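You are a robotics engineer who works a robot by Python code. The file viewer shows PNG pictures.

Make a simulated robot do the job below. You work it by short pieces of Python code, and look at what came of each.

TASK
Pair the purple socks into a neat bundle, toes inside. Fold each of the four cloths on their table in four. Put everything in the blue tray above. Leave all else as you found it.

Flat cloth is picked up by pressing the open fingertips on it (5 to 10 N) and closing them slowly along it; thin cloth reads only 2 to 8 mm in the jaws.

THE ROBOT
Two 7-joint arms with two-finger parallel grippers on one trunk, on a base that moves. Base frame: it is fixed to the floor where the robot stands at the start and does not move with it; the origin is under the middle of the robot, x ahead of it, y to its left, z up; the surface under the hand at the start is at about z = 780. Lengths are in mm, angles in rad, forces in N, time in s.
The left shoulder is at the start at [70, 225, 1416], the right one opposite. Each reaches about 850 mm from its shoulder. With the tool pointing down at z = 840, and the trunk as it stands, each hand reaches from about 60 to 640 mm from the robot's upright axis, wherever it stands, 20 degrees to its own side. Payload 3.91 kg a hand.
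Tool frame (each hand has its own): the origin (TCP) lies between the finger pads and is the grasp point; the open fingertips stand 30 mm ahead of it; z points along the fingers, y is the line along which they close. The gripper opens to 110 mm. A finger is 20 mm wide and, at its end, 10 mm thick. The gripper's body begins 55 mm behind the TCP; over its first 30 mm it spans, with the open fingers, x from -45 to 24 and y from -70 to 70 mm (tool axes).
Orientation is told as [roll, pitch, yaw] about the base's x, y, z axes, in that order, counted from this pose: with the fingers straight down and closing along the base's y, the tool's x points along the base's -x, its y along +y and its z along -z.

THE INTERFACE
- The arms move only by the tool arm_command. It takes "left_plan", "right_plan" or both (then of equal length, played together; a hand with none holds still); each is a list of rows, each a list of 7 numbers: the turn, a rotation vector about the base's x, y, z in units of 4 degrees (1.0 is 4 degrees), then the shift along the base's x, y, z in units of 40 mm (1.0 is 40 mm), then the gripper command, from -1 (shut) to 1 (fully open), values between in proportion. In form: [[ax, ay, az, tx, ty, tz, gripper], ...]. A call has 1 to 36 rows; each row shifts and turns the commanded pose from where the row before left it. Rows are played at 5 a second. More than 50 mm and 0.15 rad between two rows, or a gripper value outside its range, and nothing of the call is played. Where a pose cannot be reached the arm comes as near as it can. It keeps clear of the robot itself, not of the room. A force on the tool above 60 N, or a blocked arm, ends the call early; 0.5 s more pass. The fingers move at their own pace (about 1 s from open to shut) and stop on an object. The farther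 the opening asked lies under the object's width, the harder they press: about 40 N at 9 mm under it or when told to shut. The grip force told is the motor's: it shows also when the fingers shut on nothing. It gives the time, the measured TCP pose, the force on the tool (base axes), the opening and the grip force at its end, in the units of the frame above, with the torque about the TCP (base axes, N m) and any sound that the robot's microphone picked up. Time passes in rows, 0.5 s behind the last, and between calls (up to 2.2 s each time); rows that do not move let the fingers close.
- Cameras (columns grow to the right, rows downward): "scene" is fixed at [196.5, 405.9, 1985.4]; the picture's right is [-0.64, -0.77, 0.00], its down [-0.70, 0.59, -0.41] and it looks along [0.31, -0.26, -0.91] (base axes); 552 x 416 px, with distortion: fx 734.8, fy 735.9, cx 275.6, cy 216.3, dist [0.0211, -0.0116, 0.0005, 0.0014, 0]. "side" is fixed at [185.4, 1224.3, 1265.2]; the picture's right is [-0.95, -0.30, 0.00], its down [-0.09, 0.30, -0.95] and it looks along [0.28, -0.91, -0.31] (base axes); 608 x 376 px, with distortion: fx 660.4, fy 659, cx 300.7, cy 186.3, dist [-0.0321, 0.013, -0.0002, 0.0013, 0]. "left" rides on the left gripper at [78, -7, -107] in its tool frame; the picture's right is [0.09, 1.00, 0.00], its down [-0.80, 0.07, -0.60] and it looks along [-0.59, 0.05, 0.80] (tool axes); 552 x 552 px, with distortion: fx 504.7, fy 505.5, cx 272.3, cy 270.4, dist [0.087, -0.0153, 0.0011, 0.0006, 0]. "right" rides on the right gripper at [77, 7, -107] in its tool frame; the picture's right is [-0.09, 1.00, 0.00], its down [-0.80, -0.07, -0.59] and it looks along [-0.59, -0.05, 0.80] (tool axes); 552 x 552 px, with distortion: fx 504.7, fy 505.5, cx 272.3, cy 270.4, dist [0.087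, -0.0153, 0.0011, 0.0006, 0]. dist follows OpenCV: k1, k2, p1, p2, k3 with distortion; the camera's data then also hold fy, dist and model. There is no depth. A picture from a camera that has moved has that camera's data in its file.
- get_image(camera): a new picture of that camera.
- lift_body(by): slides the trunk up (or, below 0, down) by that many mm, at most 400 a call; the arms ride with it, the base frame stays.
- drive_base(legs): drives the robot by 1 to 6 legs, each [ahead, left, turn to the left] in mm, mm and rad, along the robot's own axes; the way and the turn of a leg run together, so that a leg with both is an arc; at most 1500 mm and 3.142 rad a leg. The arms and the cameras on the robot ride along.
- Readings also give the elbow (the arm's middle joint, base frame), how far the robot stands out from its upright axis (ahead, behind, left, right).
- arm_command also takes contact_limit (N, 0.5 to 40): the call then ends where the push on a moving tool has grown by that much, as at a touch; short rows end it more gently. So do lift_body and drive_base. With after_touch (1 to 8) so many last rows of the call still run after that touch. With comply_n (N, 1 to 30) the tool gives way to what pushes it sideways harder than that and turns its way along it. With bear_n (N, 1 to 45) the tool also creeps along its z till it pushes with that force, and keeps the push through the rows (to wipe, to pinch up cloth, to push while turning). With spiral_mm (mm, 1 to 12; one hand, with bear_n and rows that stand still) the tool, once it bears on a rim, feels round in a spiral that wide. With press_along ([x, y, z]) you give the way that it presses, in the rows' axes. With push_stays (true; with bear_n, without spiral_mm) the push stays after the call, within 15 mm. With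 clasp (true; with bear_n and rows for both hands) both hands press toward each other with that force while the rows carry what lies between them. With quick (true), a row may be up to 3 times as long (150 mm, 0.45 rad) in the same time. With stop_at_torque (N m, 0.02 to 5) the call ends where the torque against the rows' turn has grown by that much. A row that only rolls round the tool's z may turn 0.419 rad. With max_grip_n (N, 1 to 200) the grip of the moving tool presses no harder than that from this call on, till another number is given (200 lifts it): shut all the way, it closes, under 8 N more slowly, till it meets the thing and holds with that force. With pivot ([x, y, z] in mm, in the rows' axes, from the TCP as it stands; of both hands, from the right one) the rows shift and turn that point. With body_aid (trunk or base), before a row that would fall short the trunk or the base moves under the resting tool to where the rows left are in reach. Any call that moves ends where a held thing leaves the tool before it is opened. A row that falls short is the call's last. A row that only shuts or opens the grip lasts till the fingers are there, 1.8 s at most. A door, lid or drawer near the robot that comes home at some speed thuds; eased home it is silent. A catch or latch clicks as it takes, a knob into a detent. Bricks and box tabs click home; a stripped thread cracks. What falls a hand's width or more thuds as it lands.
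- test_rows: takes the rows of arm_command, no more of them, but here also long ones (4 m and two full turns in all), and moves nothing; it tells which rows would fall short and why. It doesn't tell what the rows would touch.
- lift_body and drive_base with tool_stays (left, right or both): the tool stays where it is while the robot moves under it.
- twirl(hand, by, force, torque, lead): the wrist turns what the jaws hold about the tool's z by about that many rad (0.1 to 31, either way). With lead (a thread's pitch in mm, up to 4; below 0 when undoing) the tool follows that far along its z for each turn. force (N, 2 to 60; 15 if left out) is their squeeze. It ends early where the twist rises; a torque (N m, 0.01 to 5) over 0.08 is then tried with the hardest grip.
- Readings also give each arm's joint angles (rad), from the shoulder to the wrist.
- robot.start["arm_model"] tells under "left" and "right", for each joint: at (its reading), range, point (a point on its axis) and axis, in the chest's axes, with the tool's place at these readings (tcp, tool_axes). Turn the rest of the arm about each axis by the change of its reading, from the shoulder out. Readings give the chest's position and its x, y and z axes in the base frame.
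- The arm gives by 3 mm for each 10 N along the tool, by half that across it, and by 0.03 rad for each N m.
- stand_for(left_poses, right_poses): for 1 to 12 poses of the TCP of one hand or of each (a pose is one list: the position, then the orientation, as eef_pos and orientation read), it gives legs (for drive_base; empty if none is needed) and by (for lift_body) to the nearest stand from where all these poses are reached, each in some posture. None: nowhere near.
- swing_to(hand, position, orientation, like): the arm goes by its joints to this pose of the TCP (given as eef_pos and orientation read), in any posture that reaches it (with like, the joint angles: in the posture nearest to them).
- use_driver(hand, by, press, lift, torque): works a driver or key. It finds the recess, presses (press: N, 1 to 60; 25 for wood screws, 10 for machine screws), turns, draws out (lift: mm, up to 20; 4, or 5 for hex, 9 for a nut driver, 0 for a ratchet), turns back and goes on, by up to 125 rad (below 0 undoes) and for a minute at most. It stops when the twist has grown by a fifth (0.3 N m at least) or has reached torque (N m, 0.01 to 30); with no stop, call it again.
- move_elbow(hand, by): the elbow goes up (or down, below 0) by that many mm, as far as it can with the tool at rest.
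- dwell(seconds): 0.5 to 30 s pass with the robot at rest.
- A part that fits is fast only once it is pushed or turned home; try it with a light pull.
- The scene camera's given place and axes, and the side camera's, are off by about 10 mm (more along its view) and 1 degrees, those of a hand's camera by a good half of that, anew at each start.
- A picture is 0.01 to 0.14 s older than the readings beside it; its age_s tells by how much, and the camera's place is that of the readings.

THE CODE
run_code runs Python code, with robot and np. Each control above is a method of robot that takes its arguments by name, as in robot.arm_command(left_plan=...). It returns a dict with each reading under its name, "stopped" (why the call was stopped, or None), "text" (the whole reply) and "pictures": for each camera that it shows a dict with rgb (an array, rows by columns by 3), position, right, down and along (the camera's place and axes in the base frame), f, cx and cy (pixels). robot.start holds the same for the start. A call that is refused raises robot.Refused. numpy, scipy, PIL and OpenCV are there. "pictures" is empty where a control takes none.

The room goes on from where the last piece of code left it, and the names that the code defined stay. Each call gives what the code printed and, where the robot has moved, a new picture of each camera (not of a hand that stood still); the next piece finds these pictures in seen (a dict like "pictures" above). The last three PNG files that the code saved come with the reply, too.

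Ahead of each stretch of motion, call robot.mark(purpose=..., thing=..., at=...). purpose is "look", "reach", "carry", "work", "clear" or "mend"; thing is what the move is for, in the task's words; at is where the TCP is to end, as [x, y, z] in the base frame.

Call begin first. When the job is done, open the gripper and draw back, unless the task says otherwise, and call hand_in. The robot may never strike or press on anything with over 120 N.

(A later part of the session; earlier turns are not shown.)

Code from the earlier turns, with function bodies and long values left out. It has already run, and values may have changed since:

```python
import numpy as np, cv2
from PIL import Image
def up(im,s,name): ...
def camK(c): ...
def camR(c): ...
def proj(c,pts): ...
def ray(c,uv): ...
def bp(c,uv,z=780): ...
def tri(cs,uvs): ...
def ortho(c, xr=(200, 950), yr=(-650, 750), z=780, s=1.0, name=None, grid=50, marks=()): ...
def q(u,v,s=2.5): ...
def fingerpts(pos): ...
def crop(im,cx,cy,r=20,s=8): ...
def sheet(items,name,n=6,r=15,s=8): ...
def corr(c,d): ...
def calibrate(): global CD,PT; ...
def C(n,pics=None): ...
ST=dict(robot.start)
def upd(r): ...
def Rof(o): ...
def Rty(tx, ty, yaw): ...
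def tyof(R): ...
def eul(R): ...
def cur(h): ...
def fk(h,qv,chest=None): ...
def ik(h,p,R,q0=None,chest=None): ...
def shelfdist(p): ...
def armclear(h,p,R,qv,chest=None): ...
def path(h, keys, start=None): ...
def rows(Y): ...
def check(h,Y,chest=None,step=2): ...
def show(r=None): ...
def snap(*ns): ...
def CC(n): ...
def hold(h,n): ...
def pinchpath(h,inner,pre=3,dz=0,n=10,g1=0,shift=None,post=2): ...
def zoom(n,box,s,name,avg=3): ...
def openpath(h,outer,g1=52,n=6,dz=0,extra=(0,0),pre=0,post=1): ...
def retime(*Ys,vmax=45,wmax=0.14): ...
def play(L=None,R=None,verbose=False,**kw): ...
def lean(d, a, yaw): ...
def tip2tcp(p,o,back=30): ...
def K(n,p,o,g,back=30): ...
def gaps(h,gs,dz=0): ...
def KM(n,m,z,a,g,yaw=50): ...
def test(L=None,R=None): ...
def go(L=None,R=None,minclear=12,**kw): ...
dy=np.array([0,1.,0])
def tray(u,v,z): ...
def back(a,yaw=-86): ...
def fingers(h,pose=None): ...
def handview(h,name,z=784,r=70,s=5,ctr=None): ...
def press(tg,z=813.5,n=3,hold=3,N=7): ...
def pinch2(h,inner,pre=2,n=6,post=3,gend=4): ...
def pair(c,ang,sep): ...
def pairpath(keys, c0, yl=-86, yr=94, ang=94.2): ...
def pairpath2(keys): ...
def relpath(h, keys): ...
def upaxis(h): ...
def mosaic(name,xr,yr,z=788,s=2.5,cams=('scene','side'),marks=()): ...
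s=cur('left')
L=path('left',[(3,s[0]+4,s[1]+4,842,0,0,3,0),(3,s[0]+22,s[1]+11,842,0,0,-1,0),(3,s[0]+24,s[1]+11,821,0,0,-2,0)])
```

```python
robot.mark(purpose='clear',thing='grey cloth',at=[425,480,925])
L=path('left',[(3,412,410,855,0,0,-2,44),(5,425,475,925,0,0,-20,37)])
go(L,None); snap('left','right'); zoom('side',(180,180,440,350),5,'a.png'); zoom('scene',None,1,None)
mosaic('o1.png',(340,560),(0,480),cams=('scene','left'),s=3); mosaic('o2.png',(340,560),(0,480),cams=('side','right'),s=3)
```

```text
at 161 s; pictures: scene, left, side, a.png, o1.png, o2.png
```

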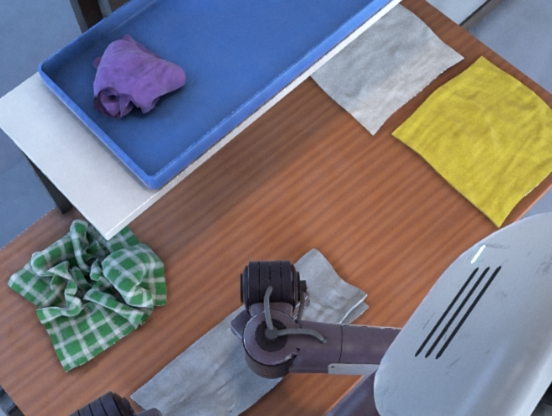

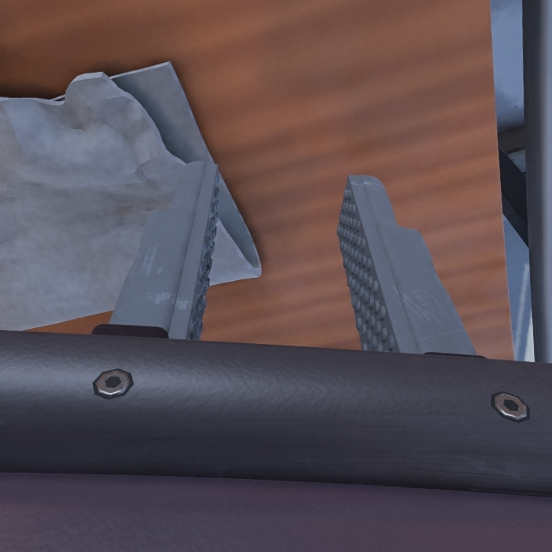

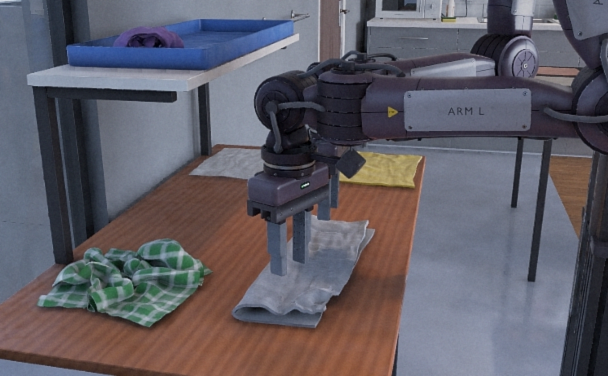

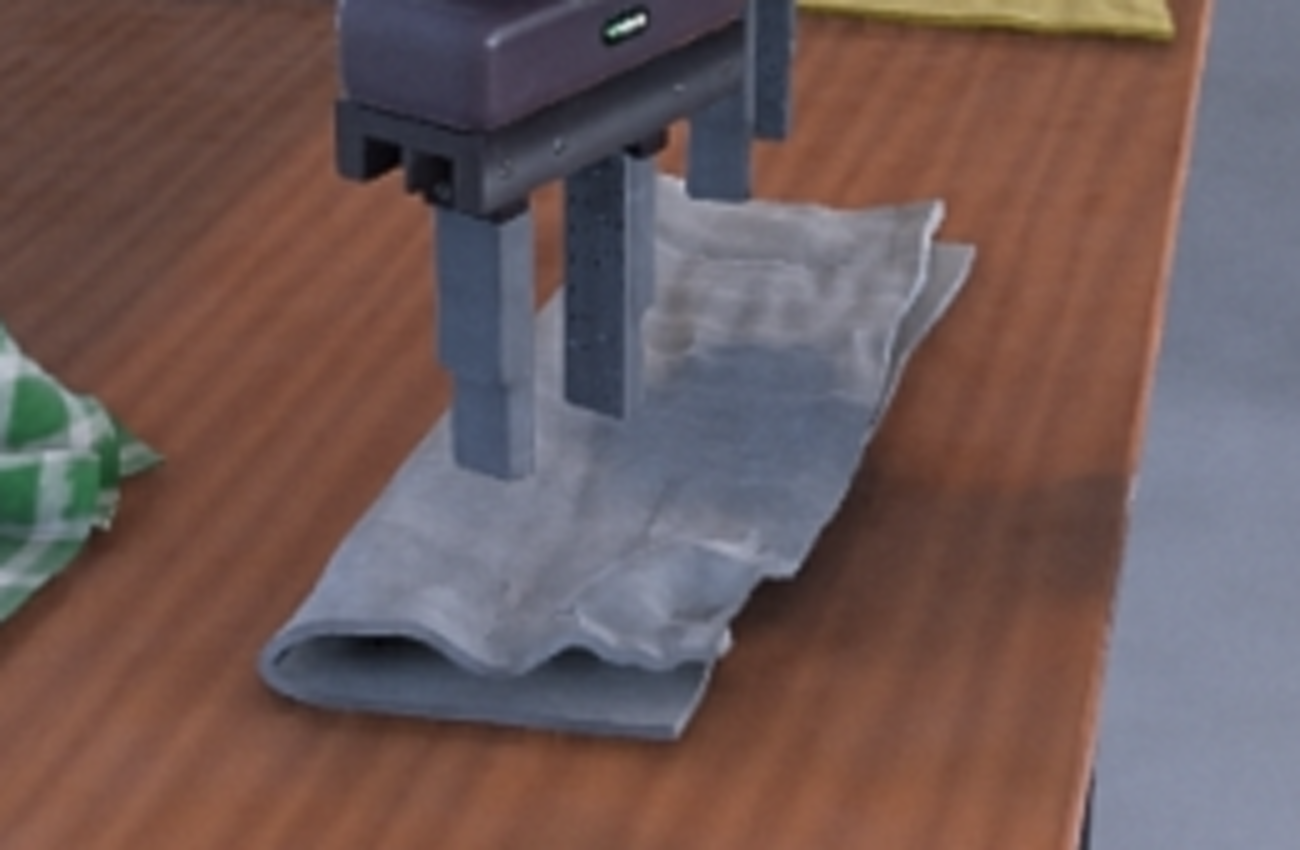

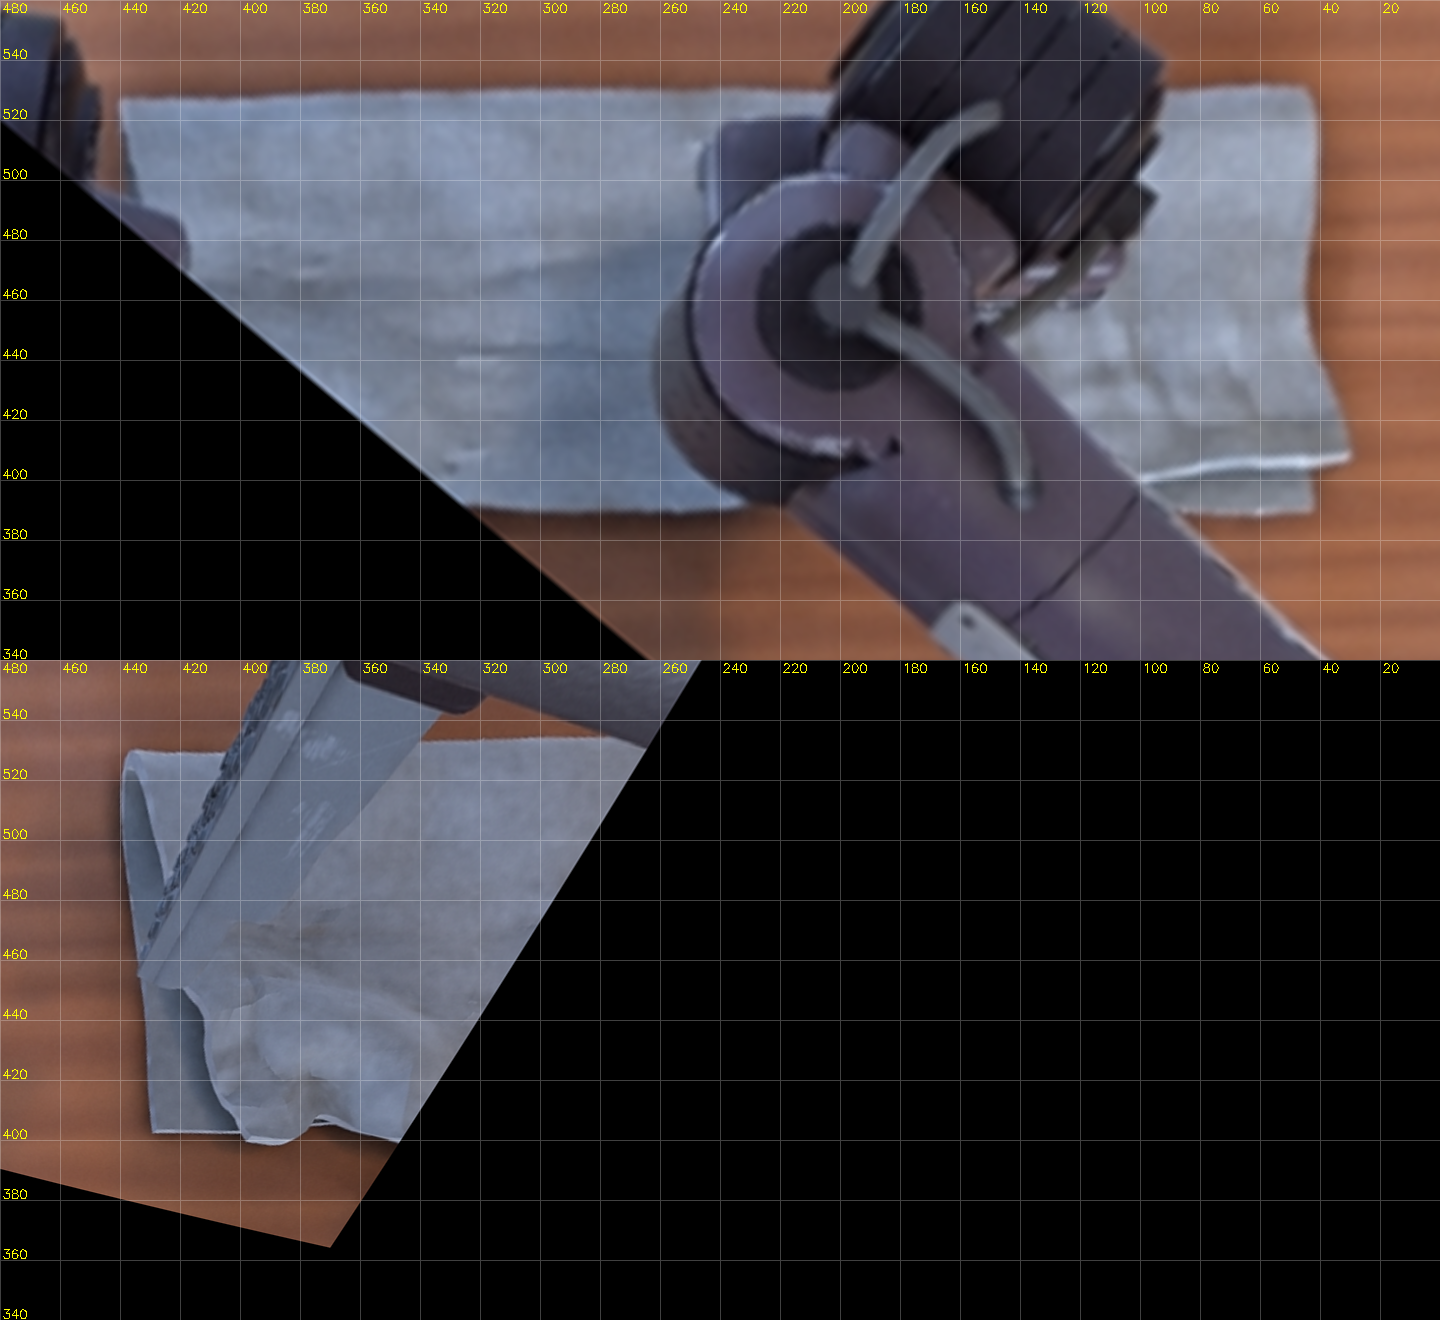

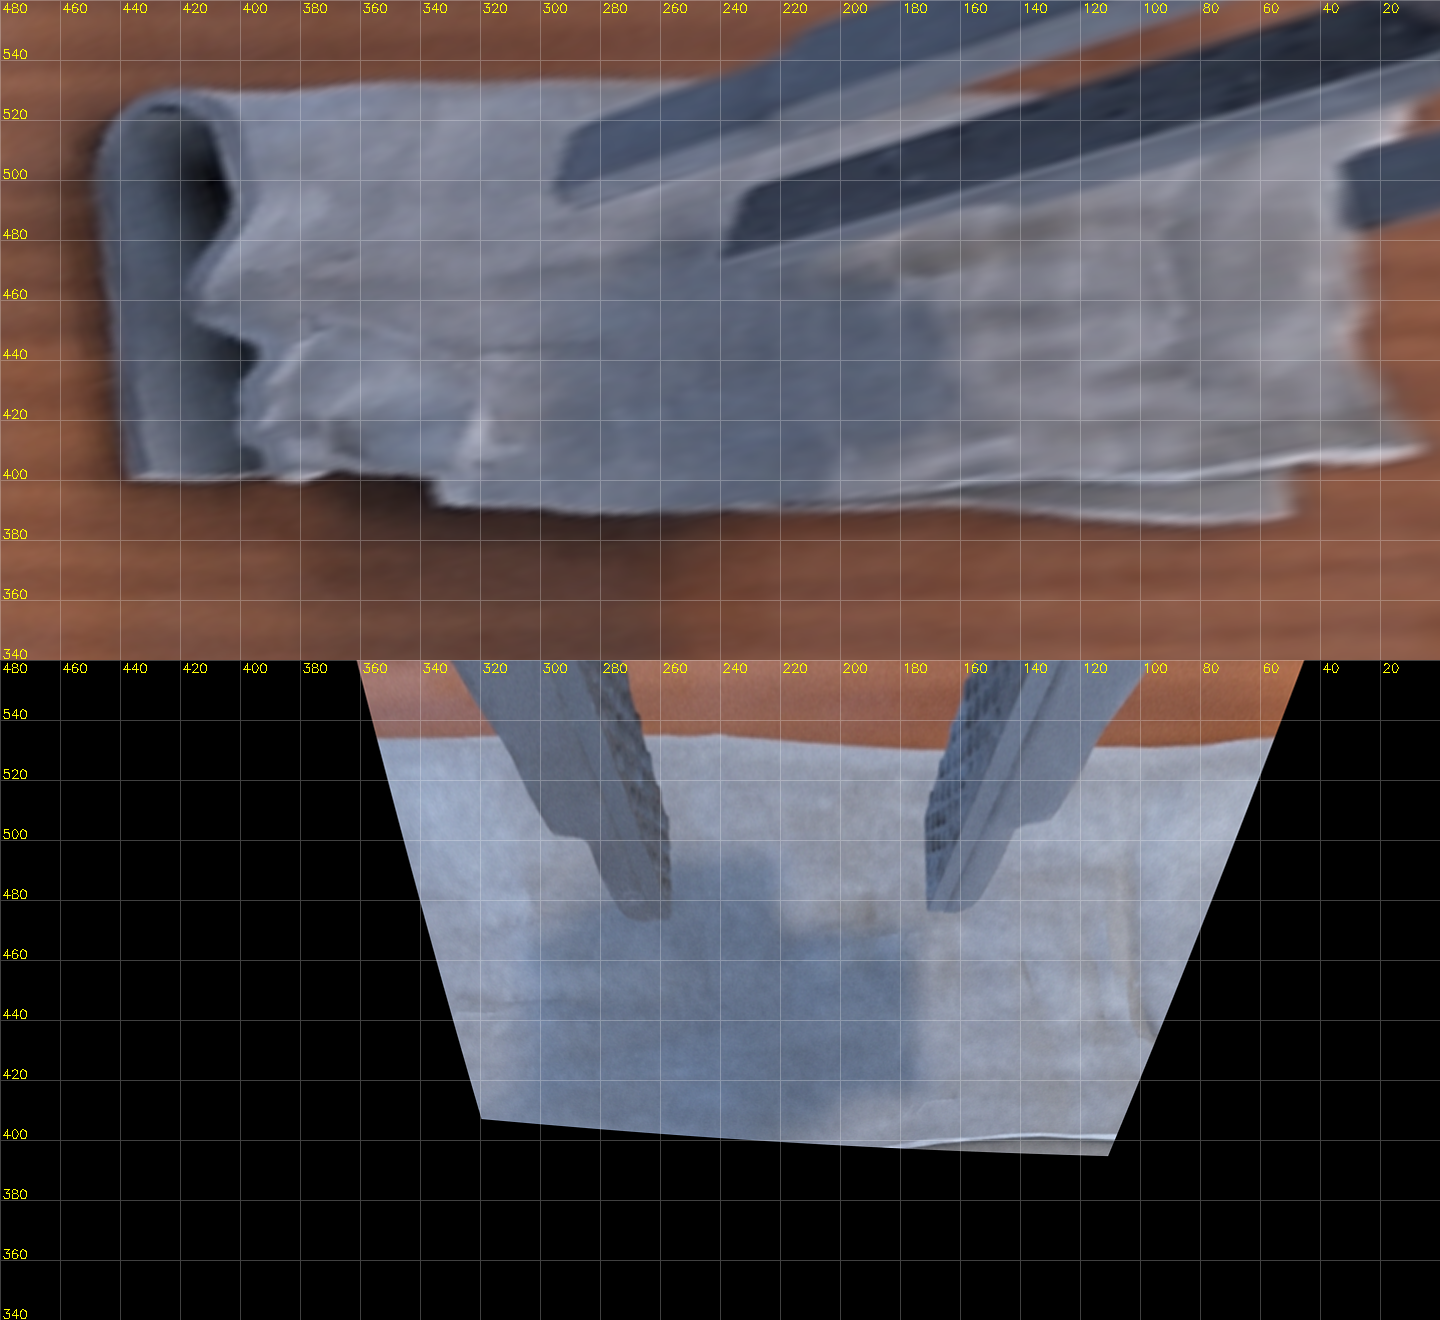

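```python
robot.mark(purpose='work',thing='grey cloth',at=[462,236,817])
L=path('left',[K(8,[416,385,840],lean(dy,12,-84),8),K(3,[415,365,802],lean(dy,15,-90),8)])
R=path('right',[(7,461,234,850,0,0,0,50),(4,462,236,817,0,0,0,50)])
print(test(L,R)); go(L,R); show()
```

```text
every row is in reach
left [415.1 372.8 830.7 -15.1  -0.2 -89.7] gap 7.4 grip 0.1 F [-0.1, 1.0, 0.0] elbow [86.0, 475.0, 1128.0]
right [462.2 236.4 818.1   0.1   0.1  -0.3] gap 49.9 grip 0.1 F [-0.1, 1.2, 3.9] elbow [162.0, 84.0, 1119.0]
t 165.7 stopped None base [99.6, 269.3, -0.002] chest [103.3, 265.9, 1415.6]
at 166 s; pictures: scene, right, left, side
```

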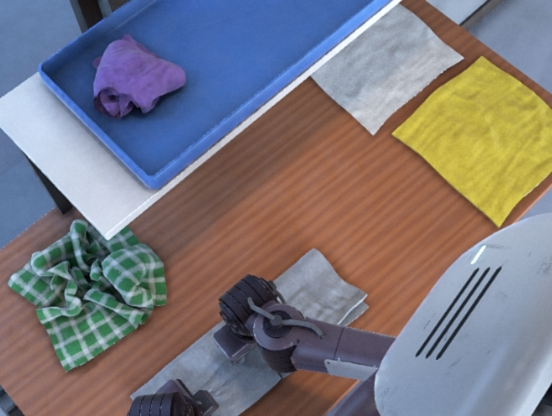

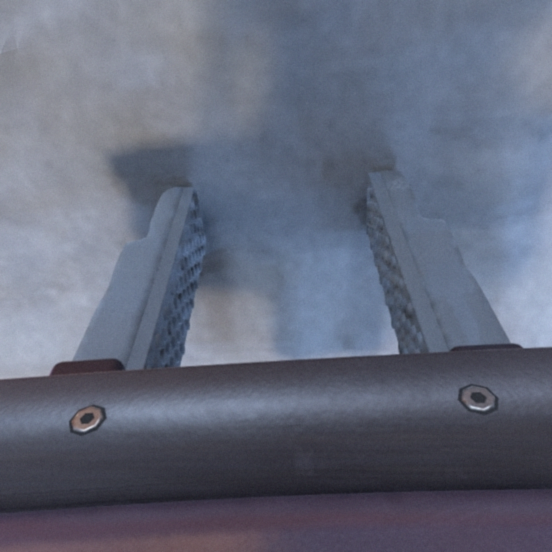

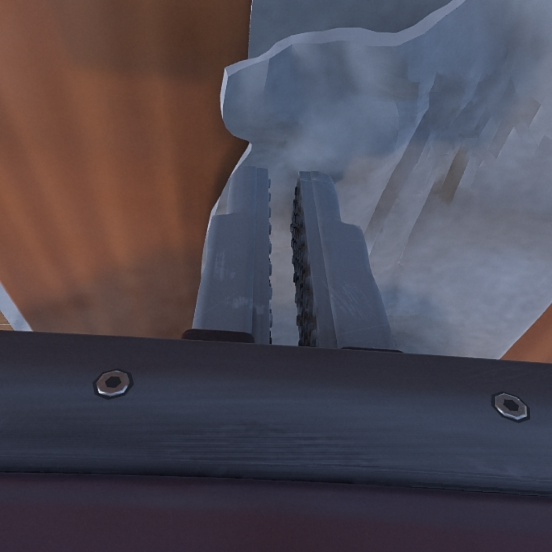

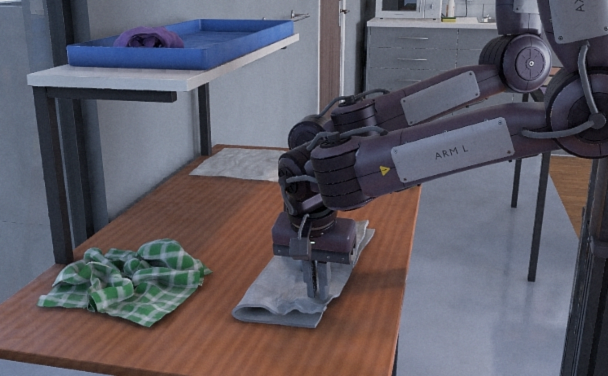

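```python
o=lean(dy,15,-90)
L=path('left',[K(3,[415,367,790],o,8),K(7,[415,436,790],o,8),K(3,[418,455,825],o,20),K(5,[425,490,880],lean(dy,0,-55),37)])
s=cur('right'); R=path('right',[(2,s[0],s[1],815.5,0,0,0,50),(16,s[0],s[1],815.5,0,0,0,50)])
go(L,R); show(); snap('left'); zoom('side',(180,180,440,350),5,'a.png'); zoom('scene',None,1,None)
mosaic('o1.png',(340,560),(0,480),cams=('scene','left'),s=3)
```

```text
left [424.7 489.8 910.3   0.2  -0.  -55.3] gap 36.7 grip 0.1 F [0.9, -0.1, 0.2] elbow [85.0, 482.0, 1128.0]
right [462.4 236.2 816.8   0.1   0.    0.2] gap 49.9 grip 0.1 F [0.1, -0.3, 8.6] elbow [162.0, 85.0, 1119.0]
t 170.5 stopped None base [99.6, 269.3, -0.002] chest [102.8, 266.5, 1416.3]
at 171 s; pictures: scene, left, side, a.png, o1.png
```

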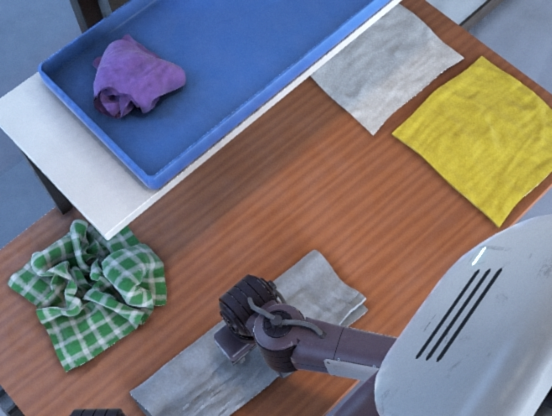

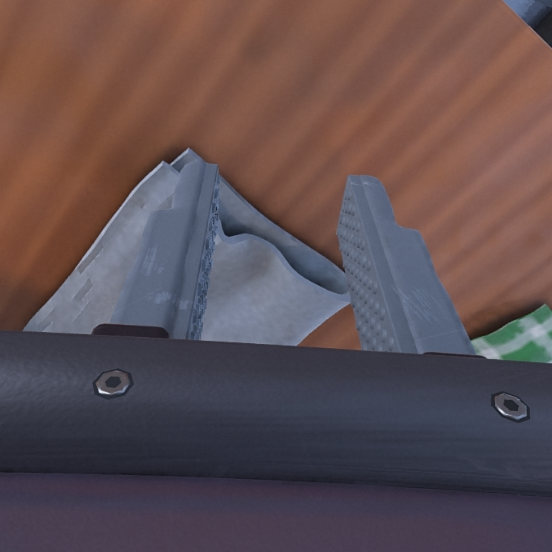

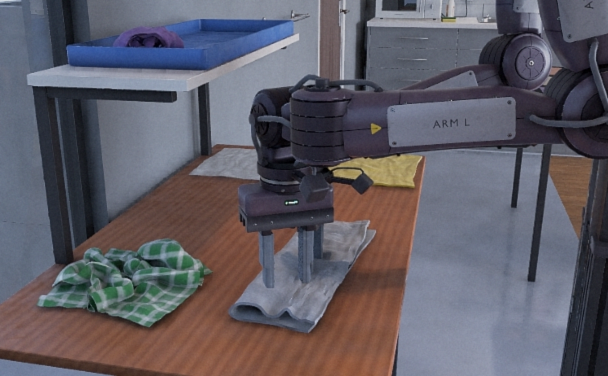

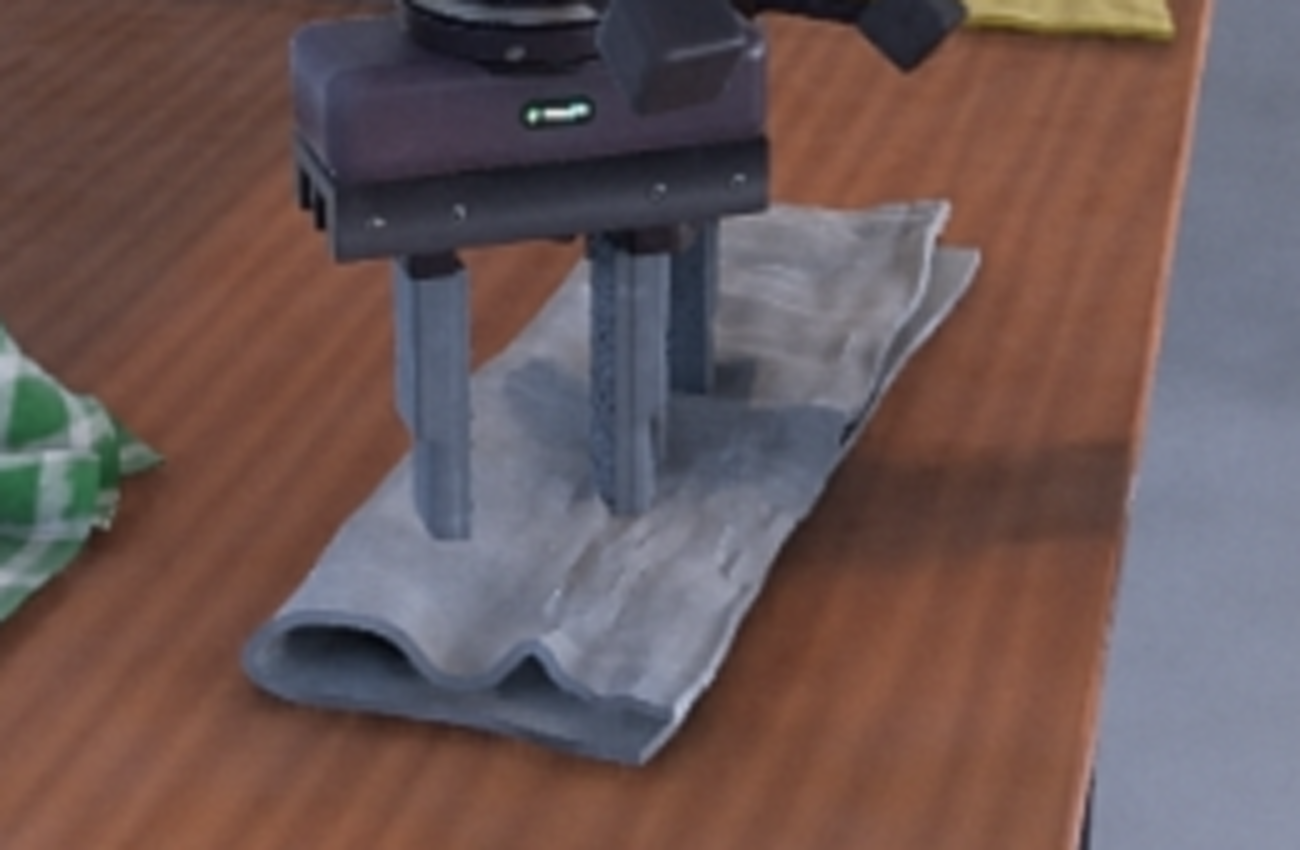

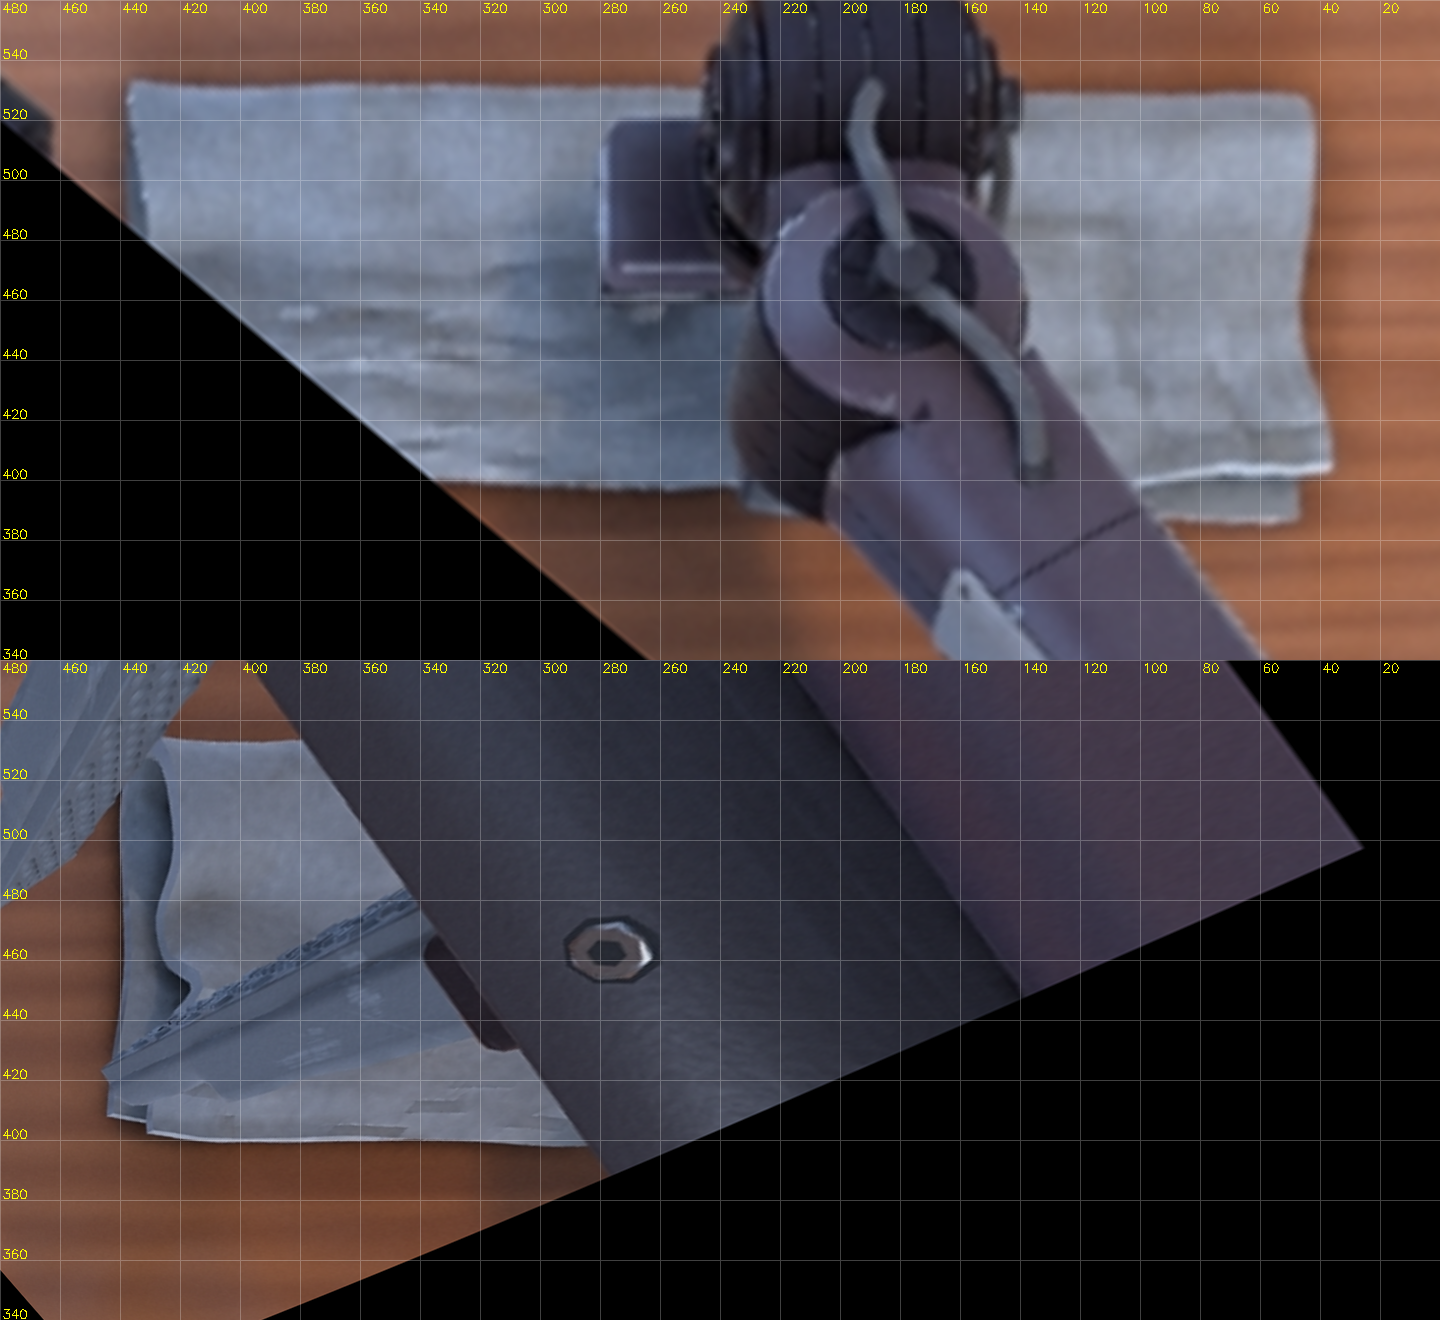

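```python
s=cur('right'); Y=[s.copy()]
for i,g in enumerate([50,44,38,32,26,20,14,0,0,0,0]):
    y=s.copy(); y[6]=g; y[1]+=3*min(1,i/4); Y.append(y)
play(None,np.array(Y),bear_n=8); show()
zoom('side',(180,180,440,350),5,'a.png')
```

```text
left [425.  489.6 910.    0.1  -0.1 -55.5] gap 36.7 grip 0.2 F [1.2, -0.1, 0.2] elbow [86.0, 482.0, 1128.0]
right [462.4 240.  817.7  -0.3   0.1   0.1] gap 9.0 grip 14.8 F [-1.3, 0.2, 8.0] elbow [165.0, 85.0, 1119.0]
t 179.1 stopped None base [99.6, 269.3, -0.002] chest [103.1, 266.4, 1416.3]
at 179 s; pictures: scene, right, side, a.png
```

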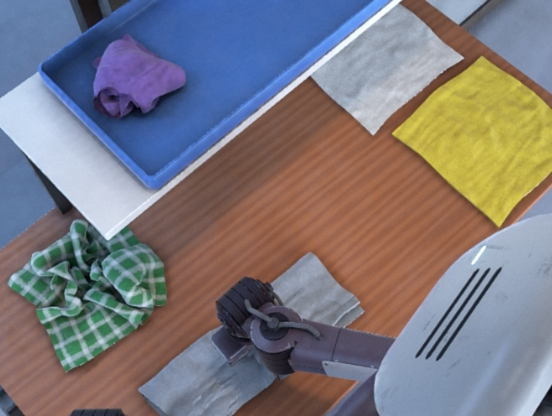

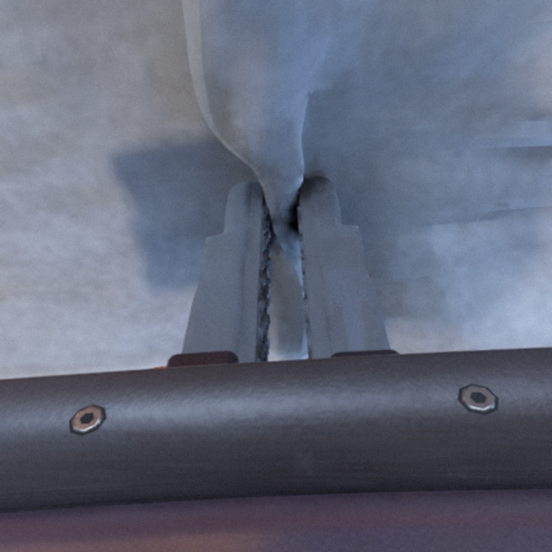

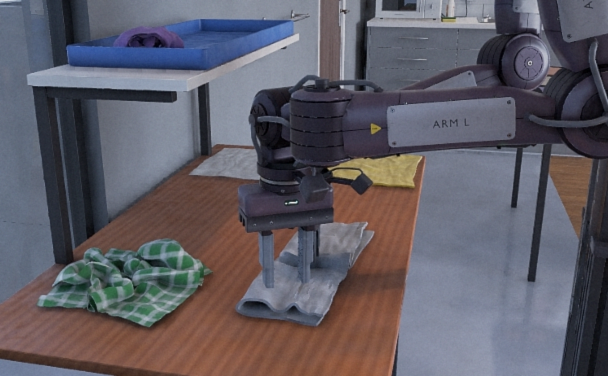

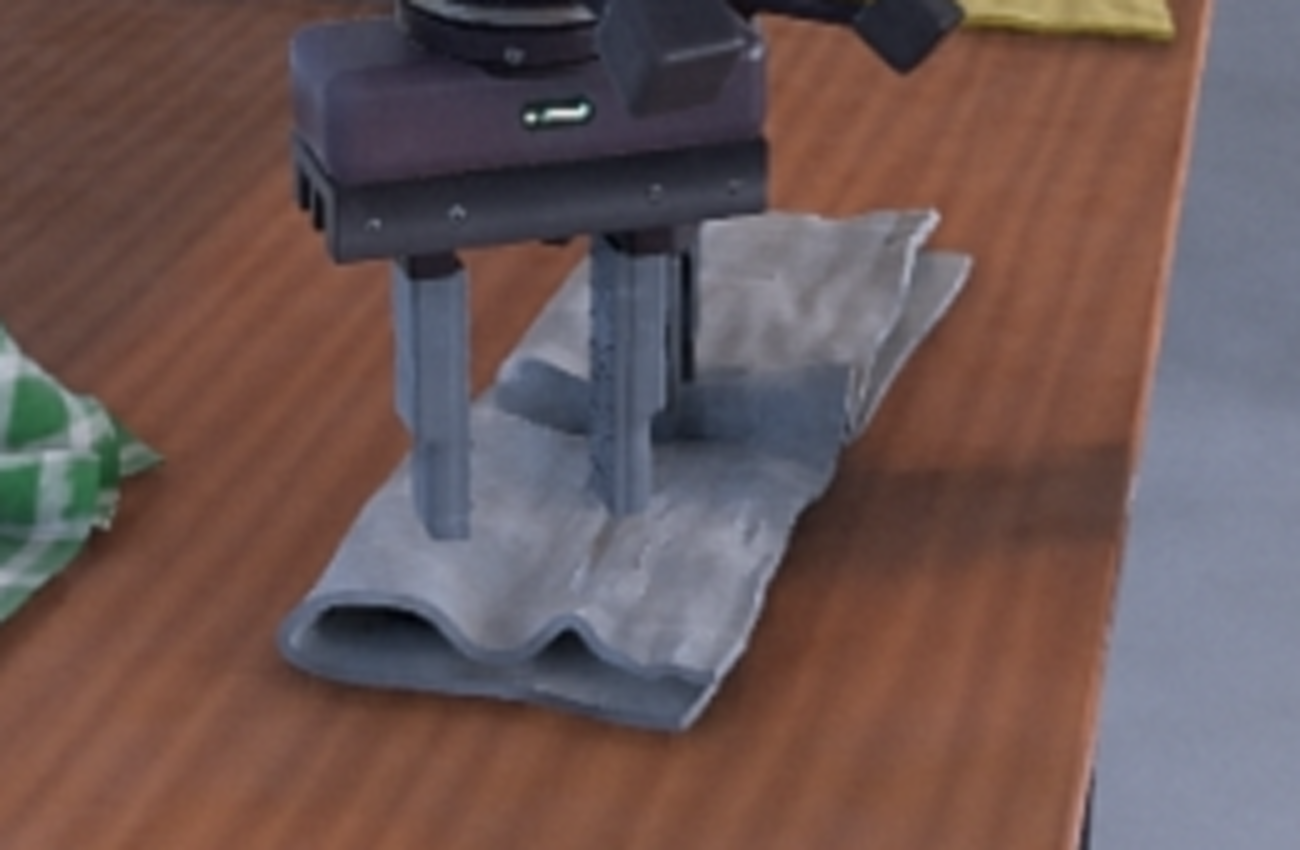

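```python
def tryplans(cands):
    for name,Y in cands:
        t=test(None,Y); print(name,t[:230])
c=[]
for a2,a3,x3,yy in [(42,55,600,90),(45,60,600,90),(40,50,600,110),(45,60,610,130)]:
    Y=path('right',[K(4,[465,238,890],back(4,-2),0),K(5,[485,205,1020],back(20,-25),0),K(6,[545,(205+yy)/2,1180],back(a2,-60),0),K(6,[x3,yy,1335],back(a3),0),K(7,tray(205,222,1325),back(45),0),K(3,tray(215,222,1285),back(42),0),K(8,tray(60,222,1140),back(38),0)])
    c.append(((a2,a3,x3,yy),Y))
tryplans(c); check('right',c[0][1])
```

```text
(42, 55, 600, 90) every row is in reach
(45, 60, 600, 90) right hand would fall short: row 16, 17, 18, 19 (row 16: joint 4, 5 at its end (1 is at the shoulder); short by 33.0 mm and 0.105 rad; another posture of the arm reaches the last pose; with body_aid the robot looks for a place fro
(40, 50, 600, 110) every row is in reach
(45, 60, 610, 130) every row is in reach
right ik err max 1.5 shelf clearance [146, 133, 139, 133, 123, 125, 128, 146, 179, 211, 231, 217, 186, 187, 197, 188, 161, 125, 78, 34, 27] q [ 0.39 -0.11 -0.07  1.8   1.11 -1.48  0.45]
at 179 s; pictures: scene, side
```

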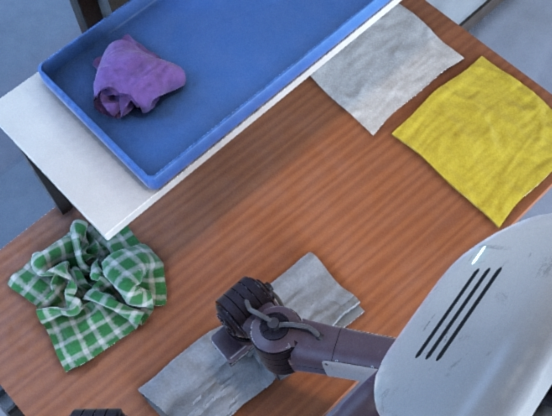

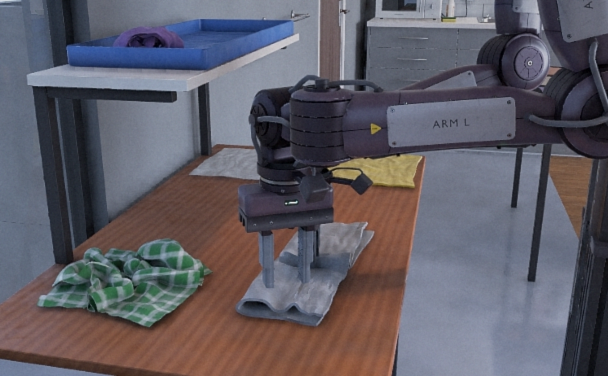

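```python
def ly(a,yaw): # lean back about the spine (tool x), closing axis at this yaw
    d=[-np.sin(np.radians(yaw)),np.cos(np.radians(yaw))]; return lean(d,-a,yaw)
R=path('right',[K(4,[463,240,890],ly(0,0),0),K(4,[475,225,985],ly(2,-10),0),K(6,[505,185,1060],ly(12,-55),0),K(6,[545,145,1150],ly(36,-84),0)])
R2=path('right',[K(6,[600,110,1335],back(50),0),K(7,tray(205,222,1325),back(45),0),K(3,tray(215,222,1285),back(42),0),K(8,tray(60,222,1140),back(38),0)],start=R[-1])
t=test(None,np.vstack([R,R2[1:]])); print(t)
if t.startswith('every'):
    robot.mark(purpose='work',thing='grey cloth',at=[530,145,1175])
    go(None,R); show(); zoom('side',(180,20,400,220),5,'a.png'); zoom('scene',(120,120,400,340),4,'b.png')
```

```text
every row is in reach
left [425.2 488.7 910.2   0.2  -0.  -55.5] gap 36.7 grip 0.1 F [0.3, 0.2, 0.7] elbow [85.0, 482.0, 1128.0]
right [ 526.5  141.3 1171.6    3.7  -36.   -84. ] gap 6.6 grip 6.2 F [-1.6, 0.8, 0.6] elbow [235.0, -115.0, 1167.0]
t 184.5 stopped None base [99.6, 269.3, -0.002] chest [104.0, 265.0, 1416.4]
at 186 s; pictures: scene, right, side, a.png, b.png
```

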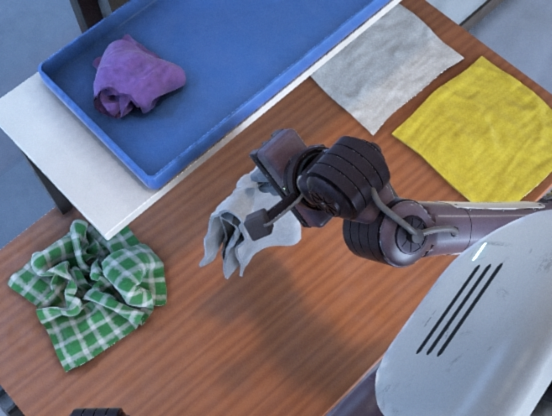

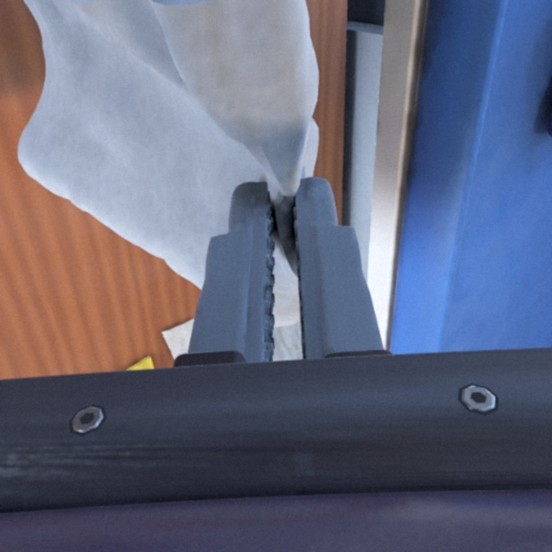

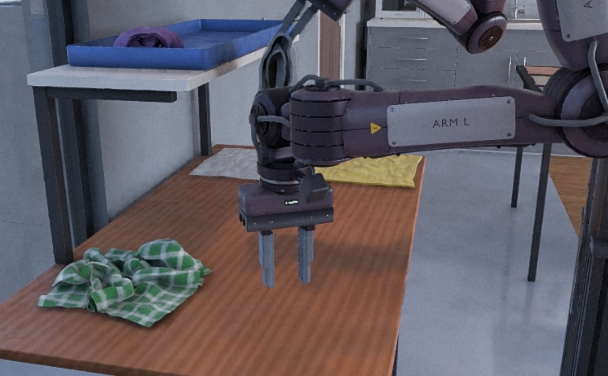

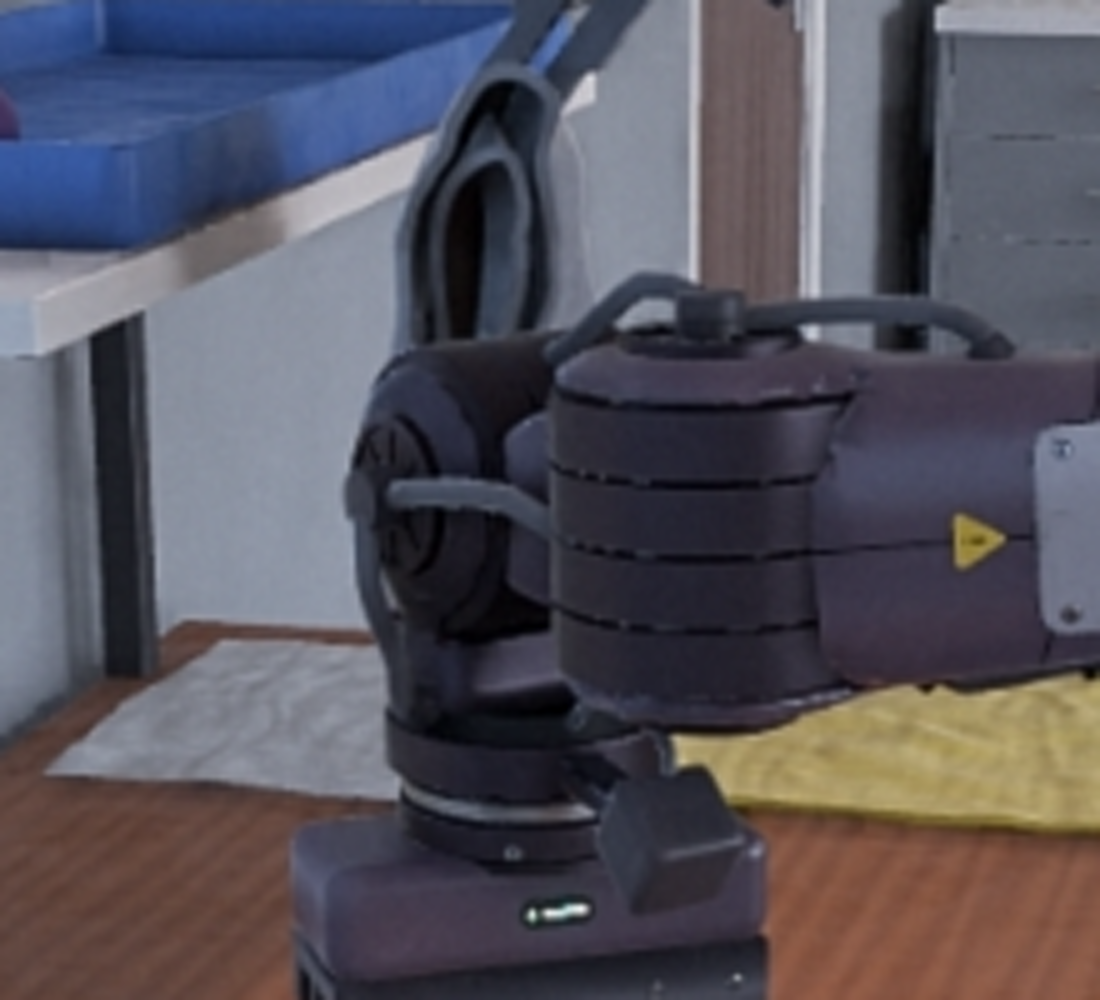

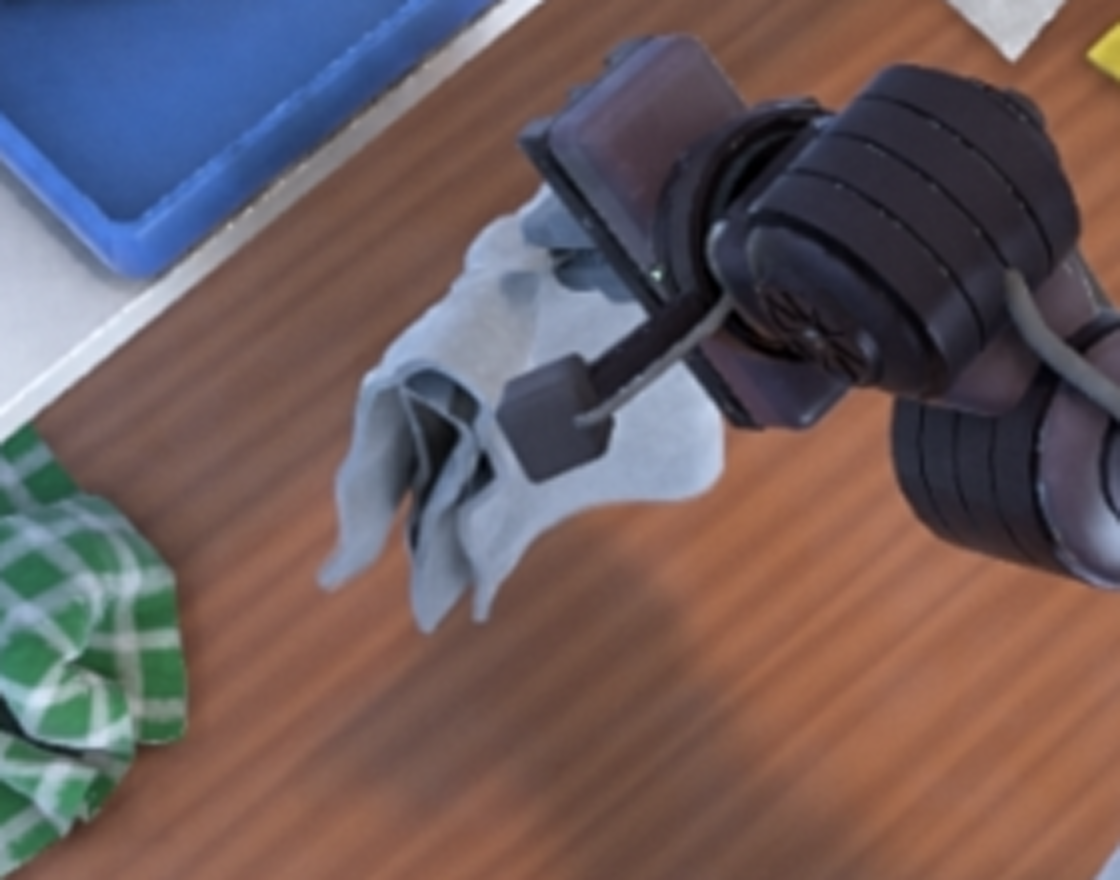

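```python
snap('right')
print(tri([CC('scene'),CC('right')],[(299.5,240),(20,160)]))
for uv in [(201,266),(227,278),(240,275)]:
    print([bp(CC('scene'),[uv],z)[0].round() for z in (985,965)])
print(cur('right')[:3]+30*Rty(*cur('right')[3:6])[:,2])
c=CC('side'); print('wall foot',bp(c,[(110,222),(170,188),(20,290)],0).round(), bp(c,[(110,222),(170,188)],780).round())
```

```text
(array([508.34, 101.27, 947.42]), [np.float64(2.0293894303659257), np.float64(2.029389430366071)])
[array([559., 246., 985.]), array([566., 243., 965.])]
[array([520., 229., 985.]), array([526., 225., 965.])]
[array([512., 212., 985.]), array([518., 208., 965.])]
[ 544.13  143.11 1147.39]
wall foot [[ 2061. -1571.     0.]
 [ 2020. -2169.     0.]
 [ 1999.  -786.     0.]] [[908. 148. 780.]
 [892. -81. 780.]]
at 187 s; pictures: none, as the robot has not moved
```

```python
def azx(c1,uv1,c2,uv2):
    d1_=ray(c1,[uv1])[0][:2]; d2_=ray(c2,[uv2])[0][:2]
    t=np.linalg.solve(np.c_[d1_,-d2_],c2['position'][:2]-c1['position'][:2]); return (c1['position'][:2]+d1_*t[0]).round()
for a in [(70,0),(82,33),(78,0),(98,2),(110,4)]:
    print(a,[azx(CC('scene'),a,CC('side'),b) for b in [(48,10),(62,10),(72,10),(88,10)]])
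R=path('right',[K(7,[600,105,1360],back(52),0),K(7,tray(225,235,1358),back(48),0),K(3,tray(248,235,1322),back(44),0),K(3,tray(212,233,1296),back(42),0),K(6,tray(105,226,1195),back(38),0),K(4,tray(55,224,1140),back(38),0)])
check('right',R); print(test(None,R))
```

```text
(70, 0) [array([994., 154.]), array([954., 166.]), array([927., 174.]), array([885., 187.])]
(82, 33) [array([993., 155.]), array([953., 167.]), array([926., 175.]), array([885., 188.])]
(78, 0) [array([1005.,  138.]), array([965., 151.]), array([937., 160.]), array([894., 174.])]
(98, 2) [array([1037.,   96.]), array([994., 112.]), array([964., 123.]), array([918., 139.])]
(110, 4) [array([1058.,   69.]), array([1012.,   86.]), array([981.,  98.]), array([933., 117.])]
right ik err max 4.2 shelf clearance [132, 201, 237, 255, 242, 214, 198, 197, 195, 187, 178, 146, 103, 68, 42, 31, 31] q [ 0.25 -0.09  0.09  1.91  0.02 -1.5   1.37]
every row is in reach
at 187 s; pictures: scene, side
```

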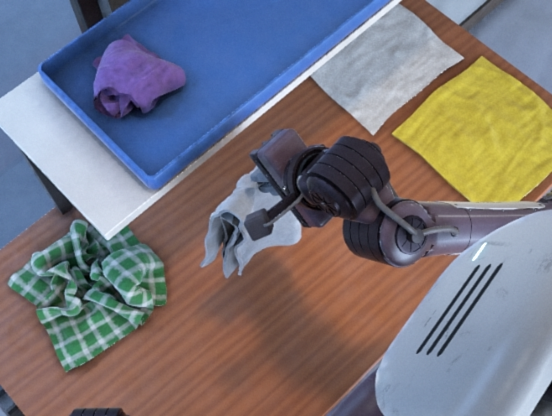

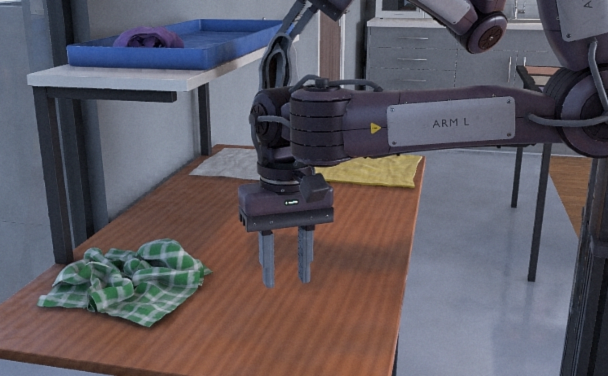

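```python
robot.mark(purpose='carry',thing='grey cloth',at=[689,30,1164])
R=path('right',[K(8,[605,55,1362],back(50),0),K(7,tray(222,240,1360),back(48),0),K(3,tray(244,240,1324),back(44),0),K(3,tray(212,236,1296),back(42),0),K(6,tray(108,228,1195),back(38),0)])
print(test(None,R))
go(None,R); show(); print(ST['right_joint angles'])
zoom('side',(100,0,320,100),6,'a.png'); zoom('scene',(80,0,340,200),5,'b.png')
```

```text
right hand would fall short: row 5 (row 5: joint 4, 6 at its end (1 is at the shoulder); short by 30.0 mm and 0.035 rad; another posture of the arm reaches the last pose; with body_aid the robot looks for a place from which the rows are in reach)
Traceback (most recent call last):
  File "code69", line 5, in <module>
    go(None,R); show(); print(ST['right_joint angles'])
    ~~^^^^^^^^
  File "code24", line 11, in go
    if 'every row is in reach' not in t or 'short' in t: raise RuntimeError(t)
                                                         ^^^^^^^^^^^^^^^^^^^^^
RuntimeError: right hand would fall short: row 5 (row 5: joint 4, 6 at its end (1 is at the shoulder); short by 30.0 mm and 0.035 rad; another posture of the arm reaches the last pose; with body_aid the robot looks for a place from which the rows are in reach)
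at 187 s; pictures: scene, side
```

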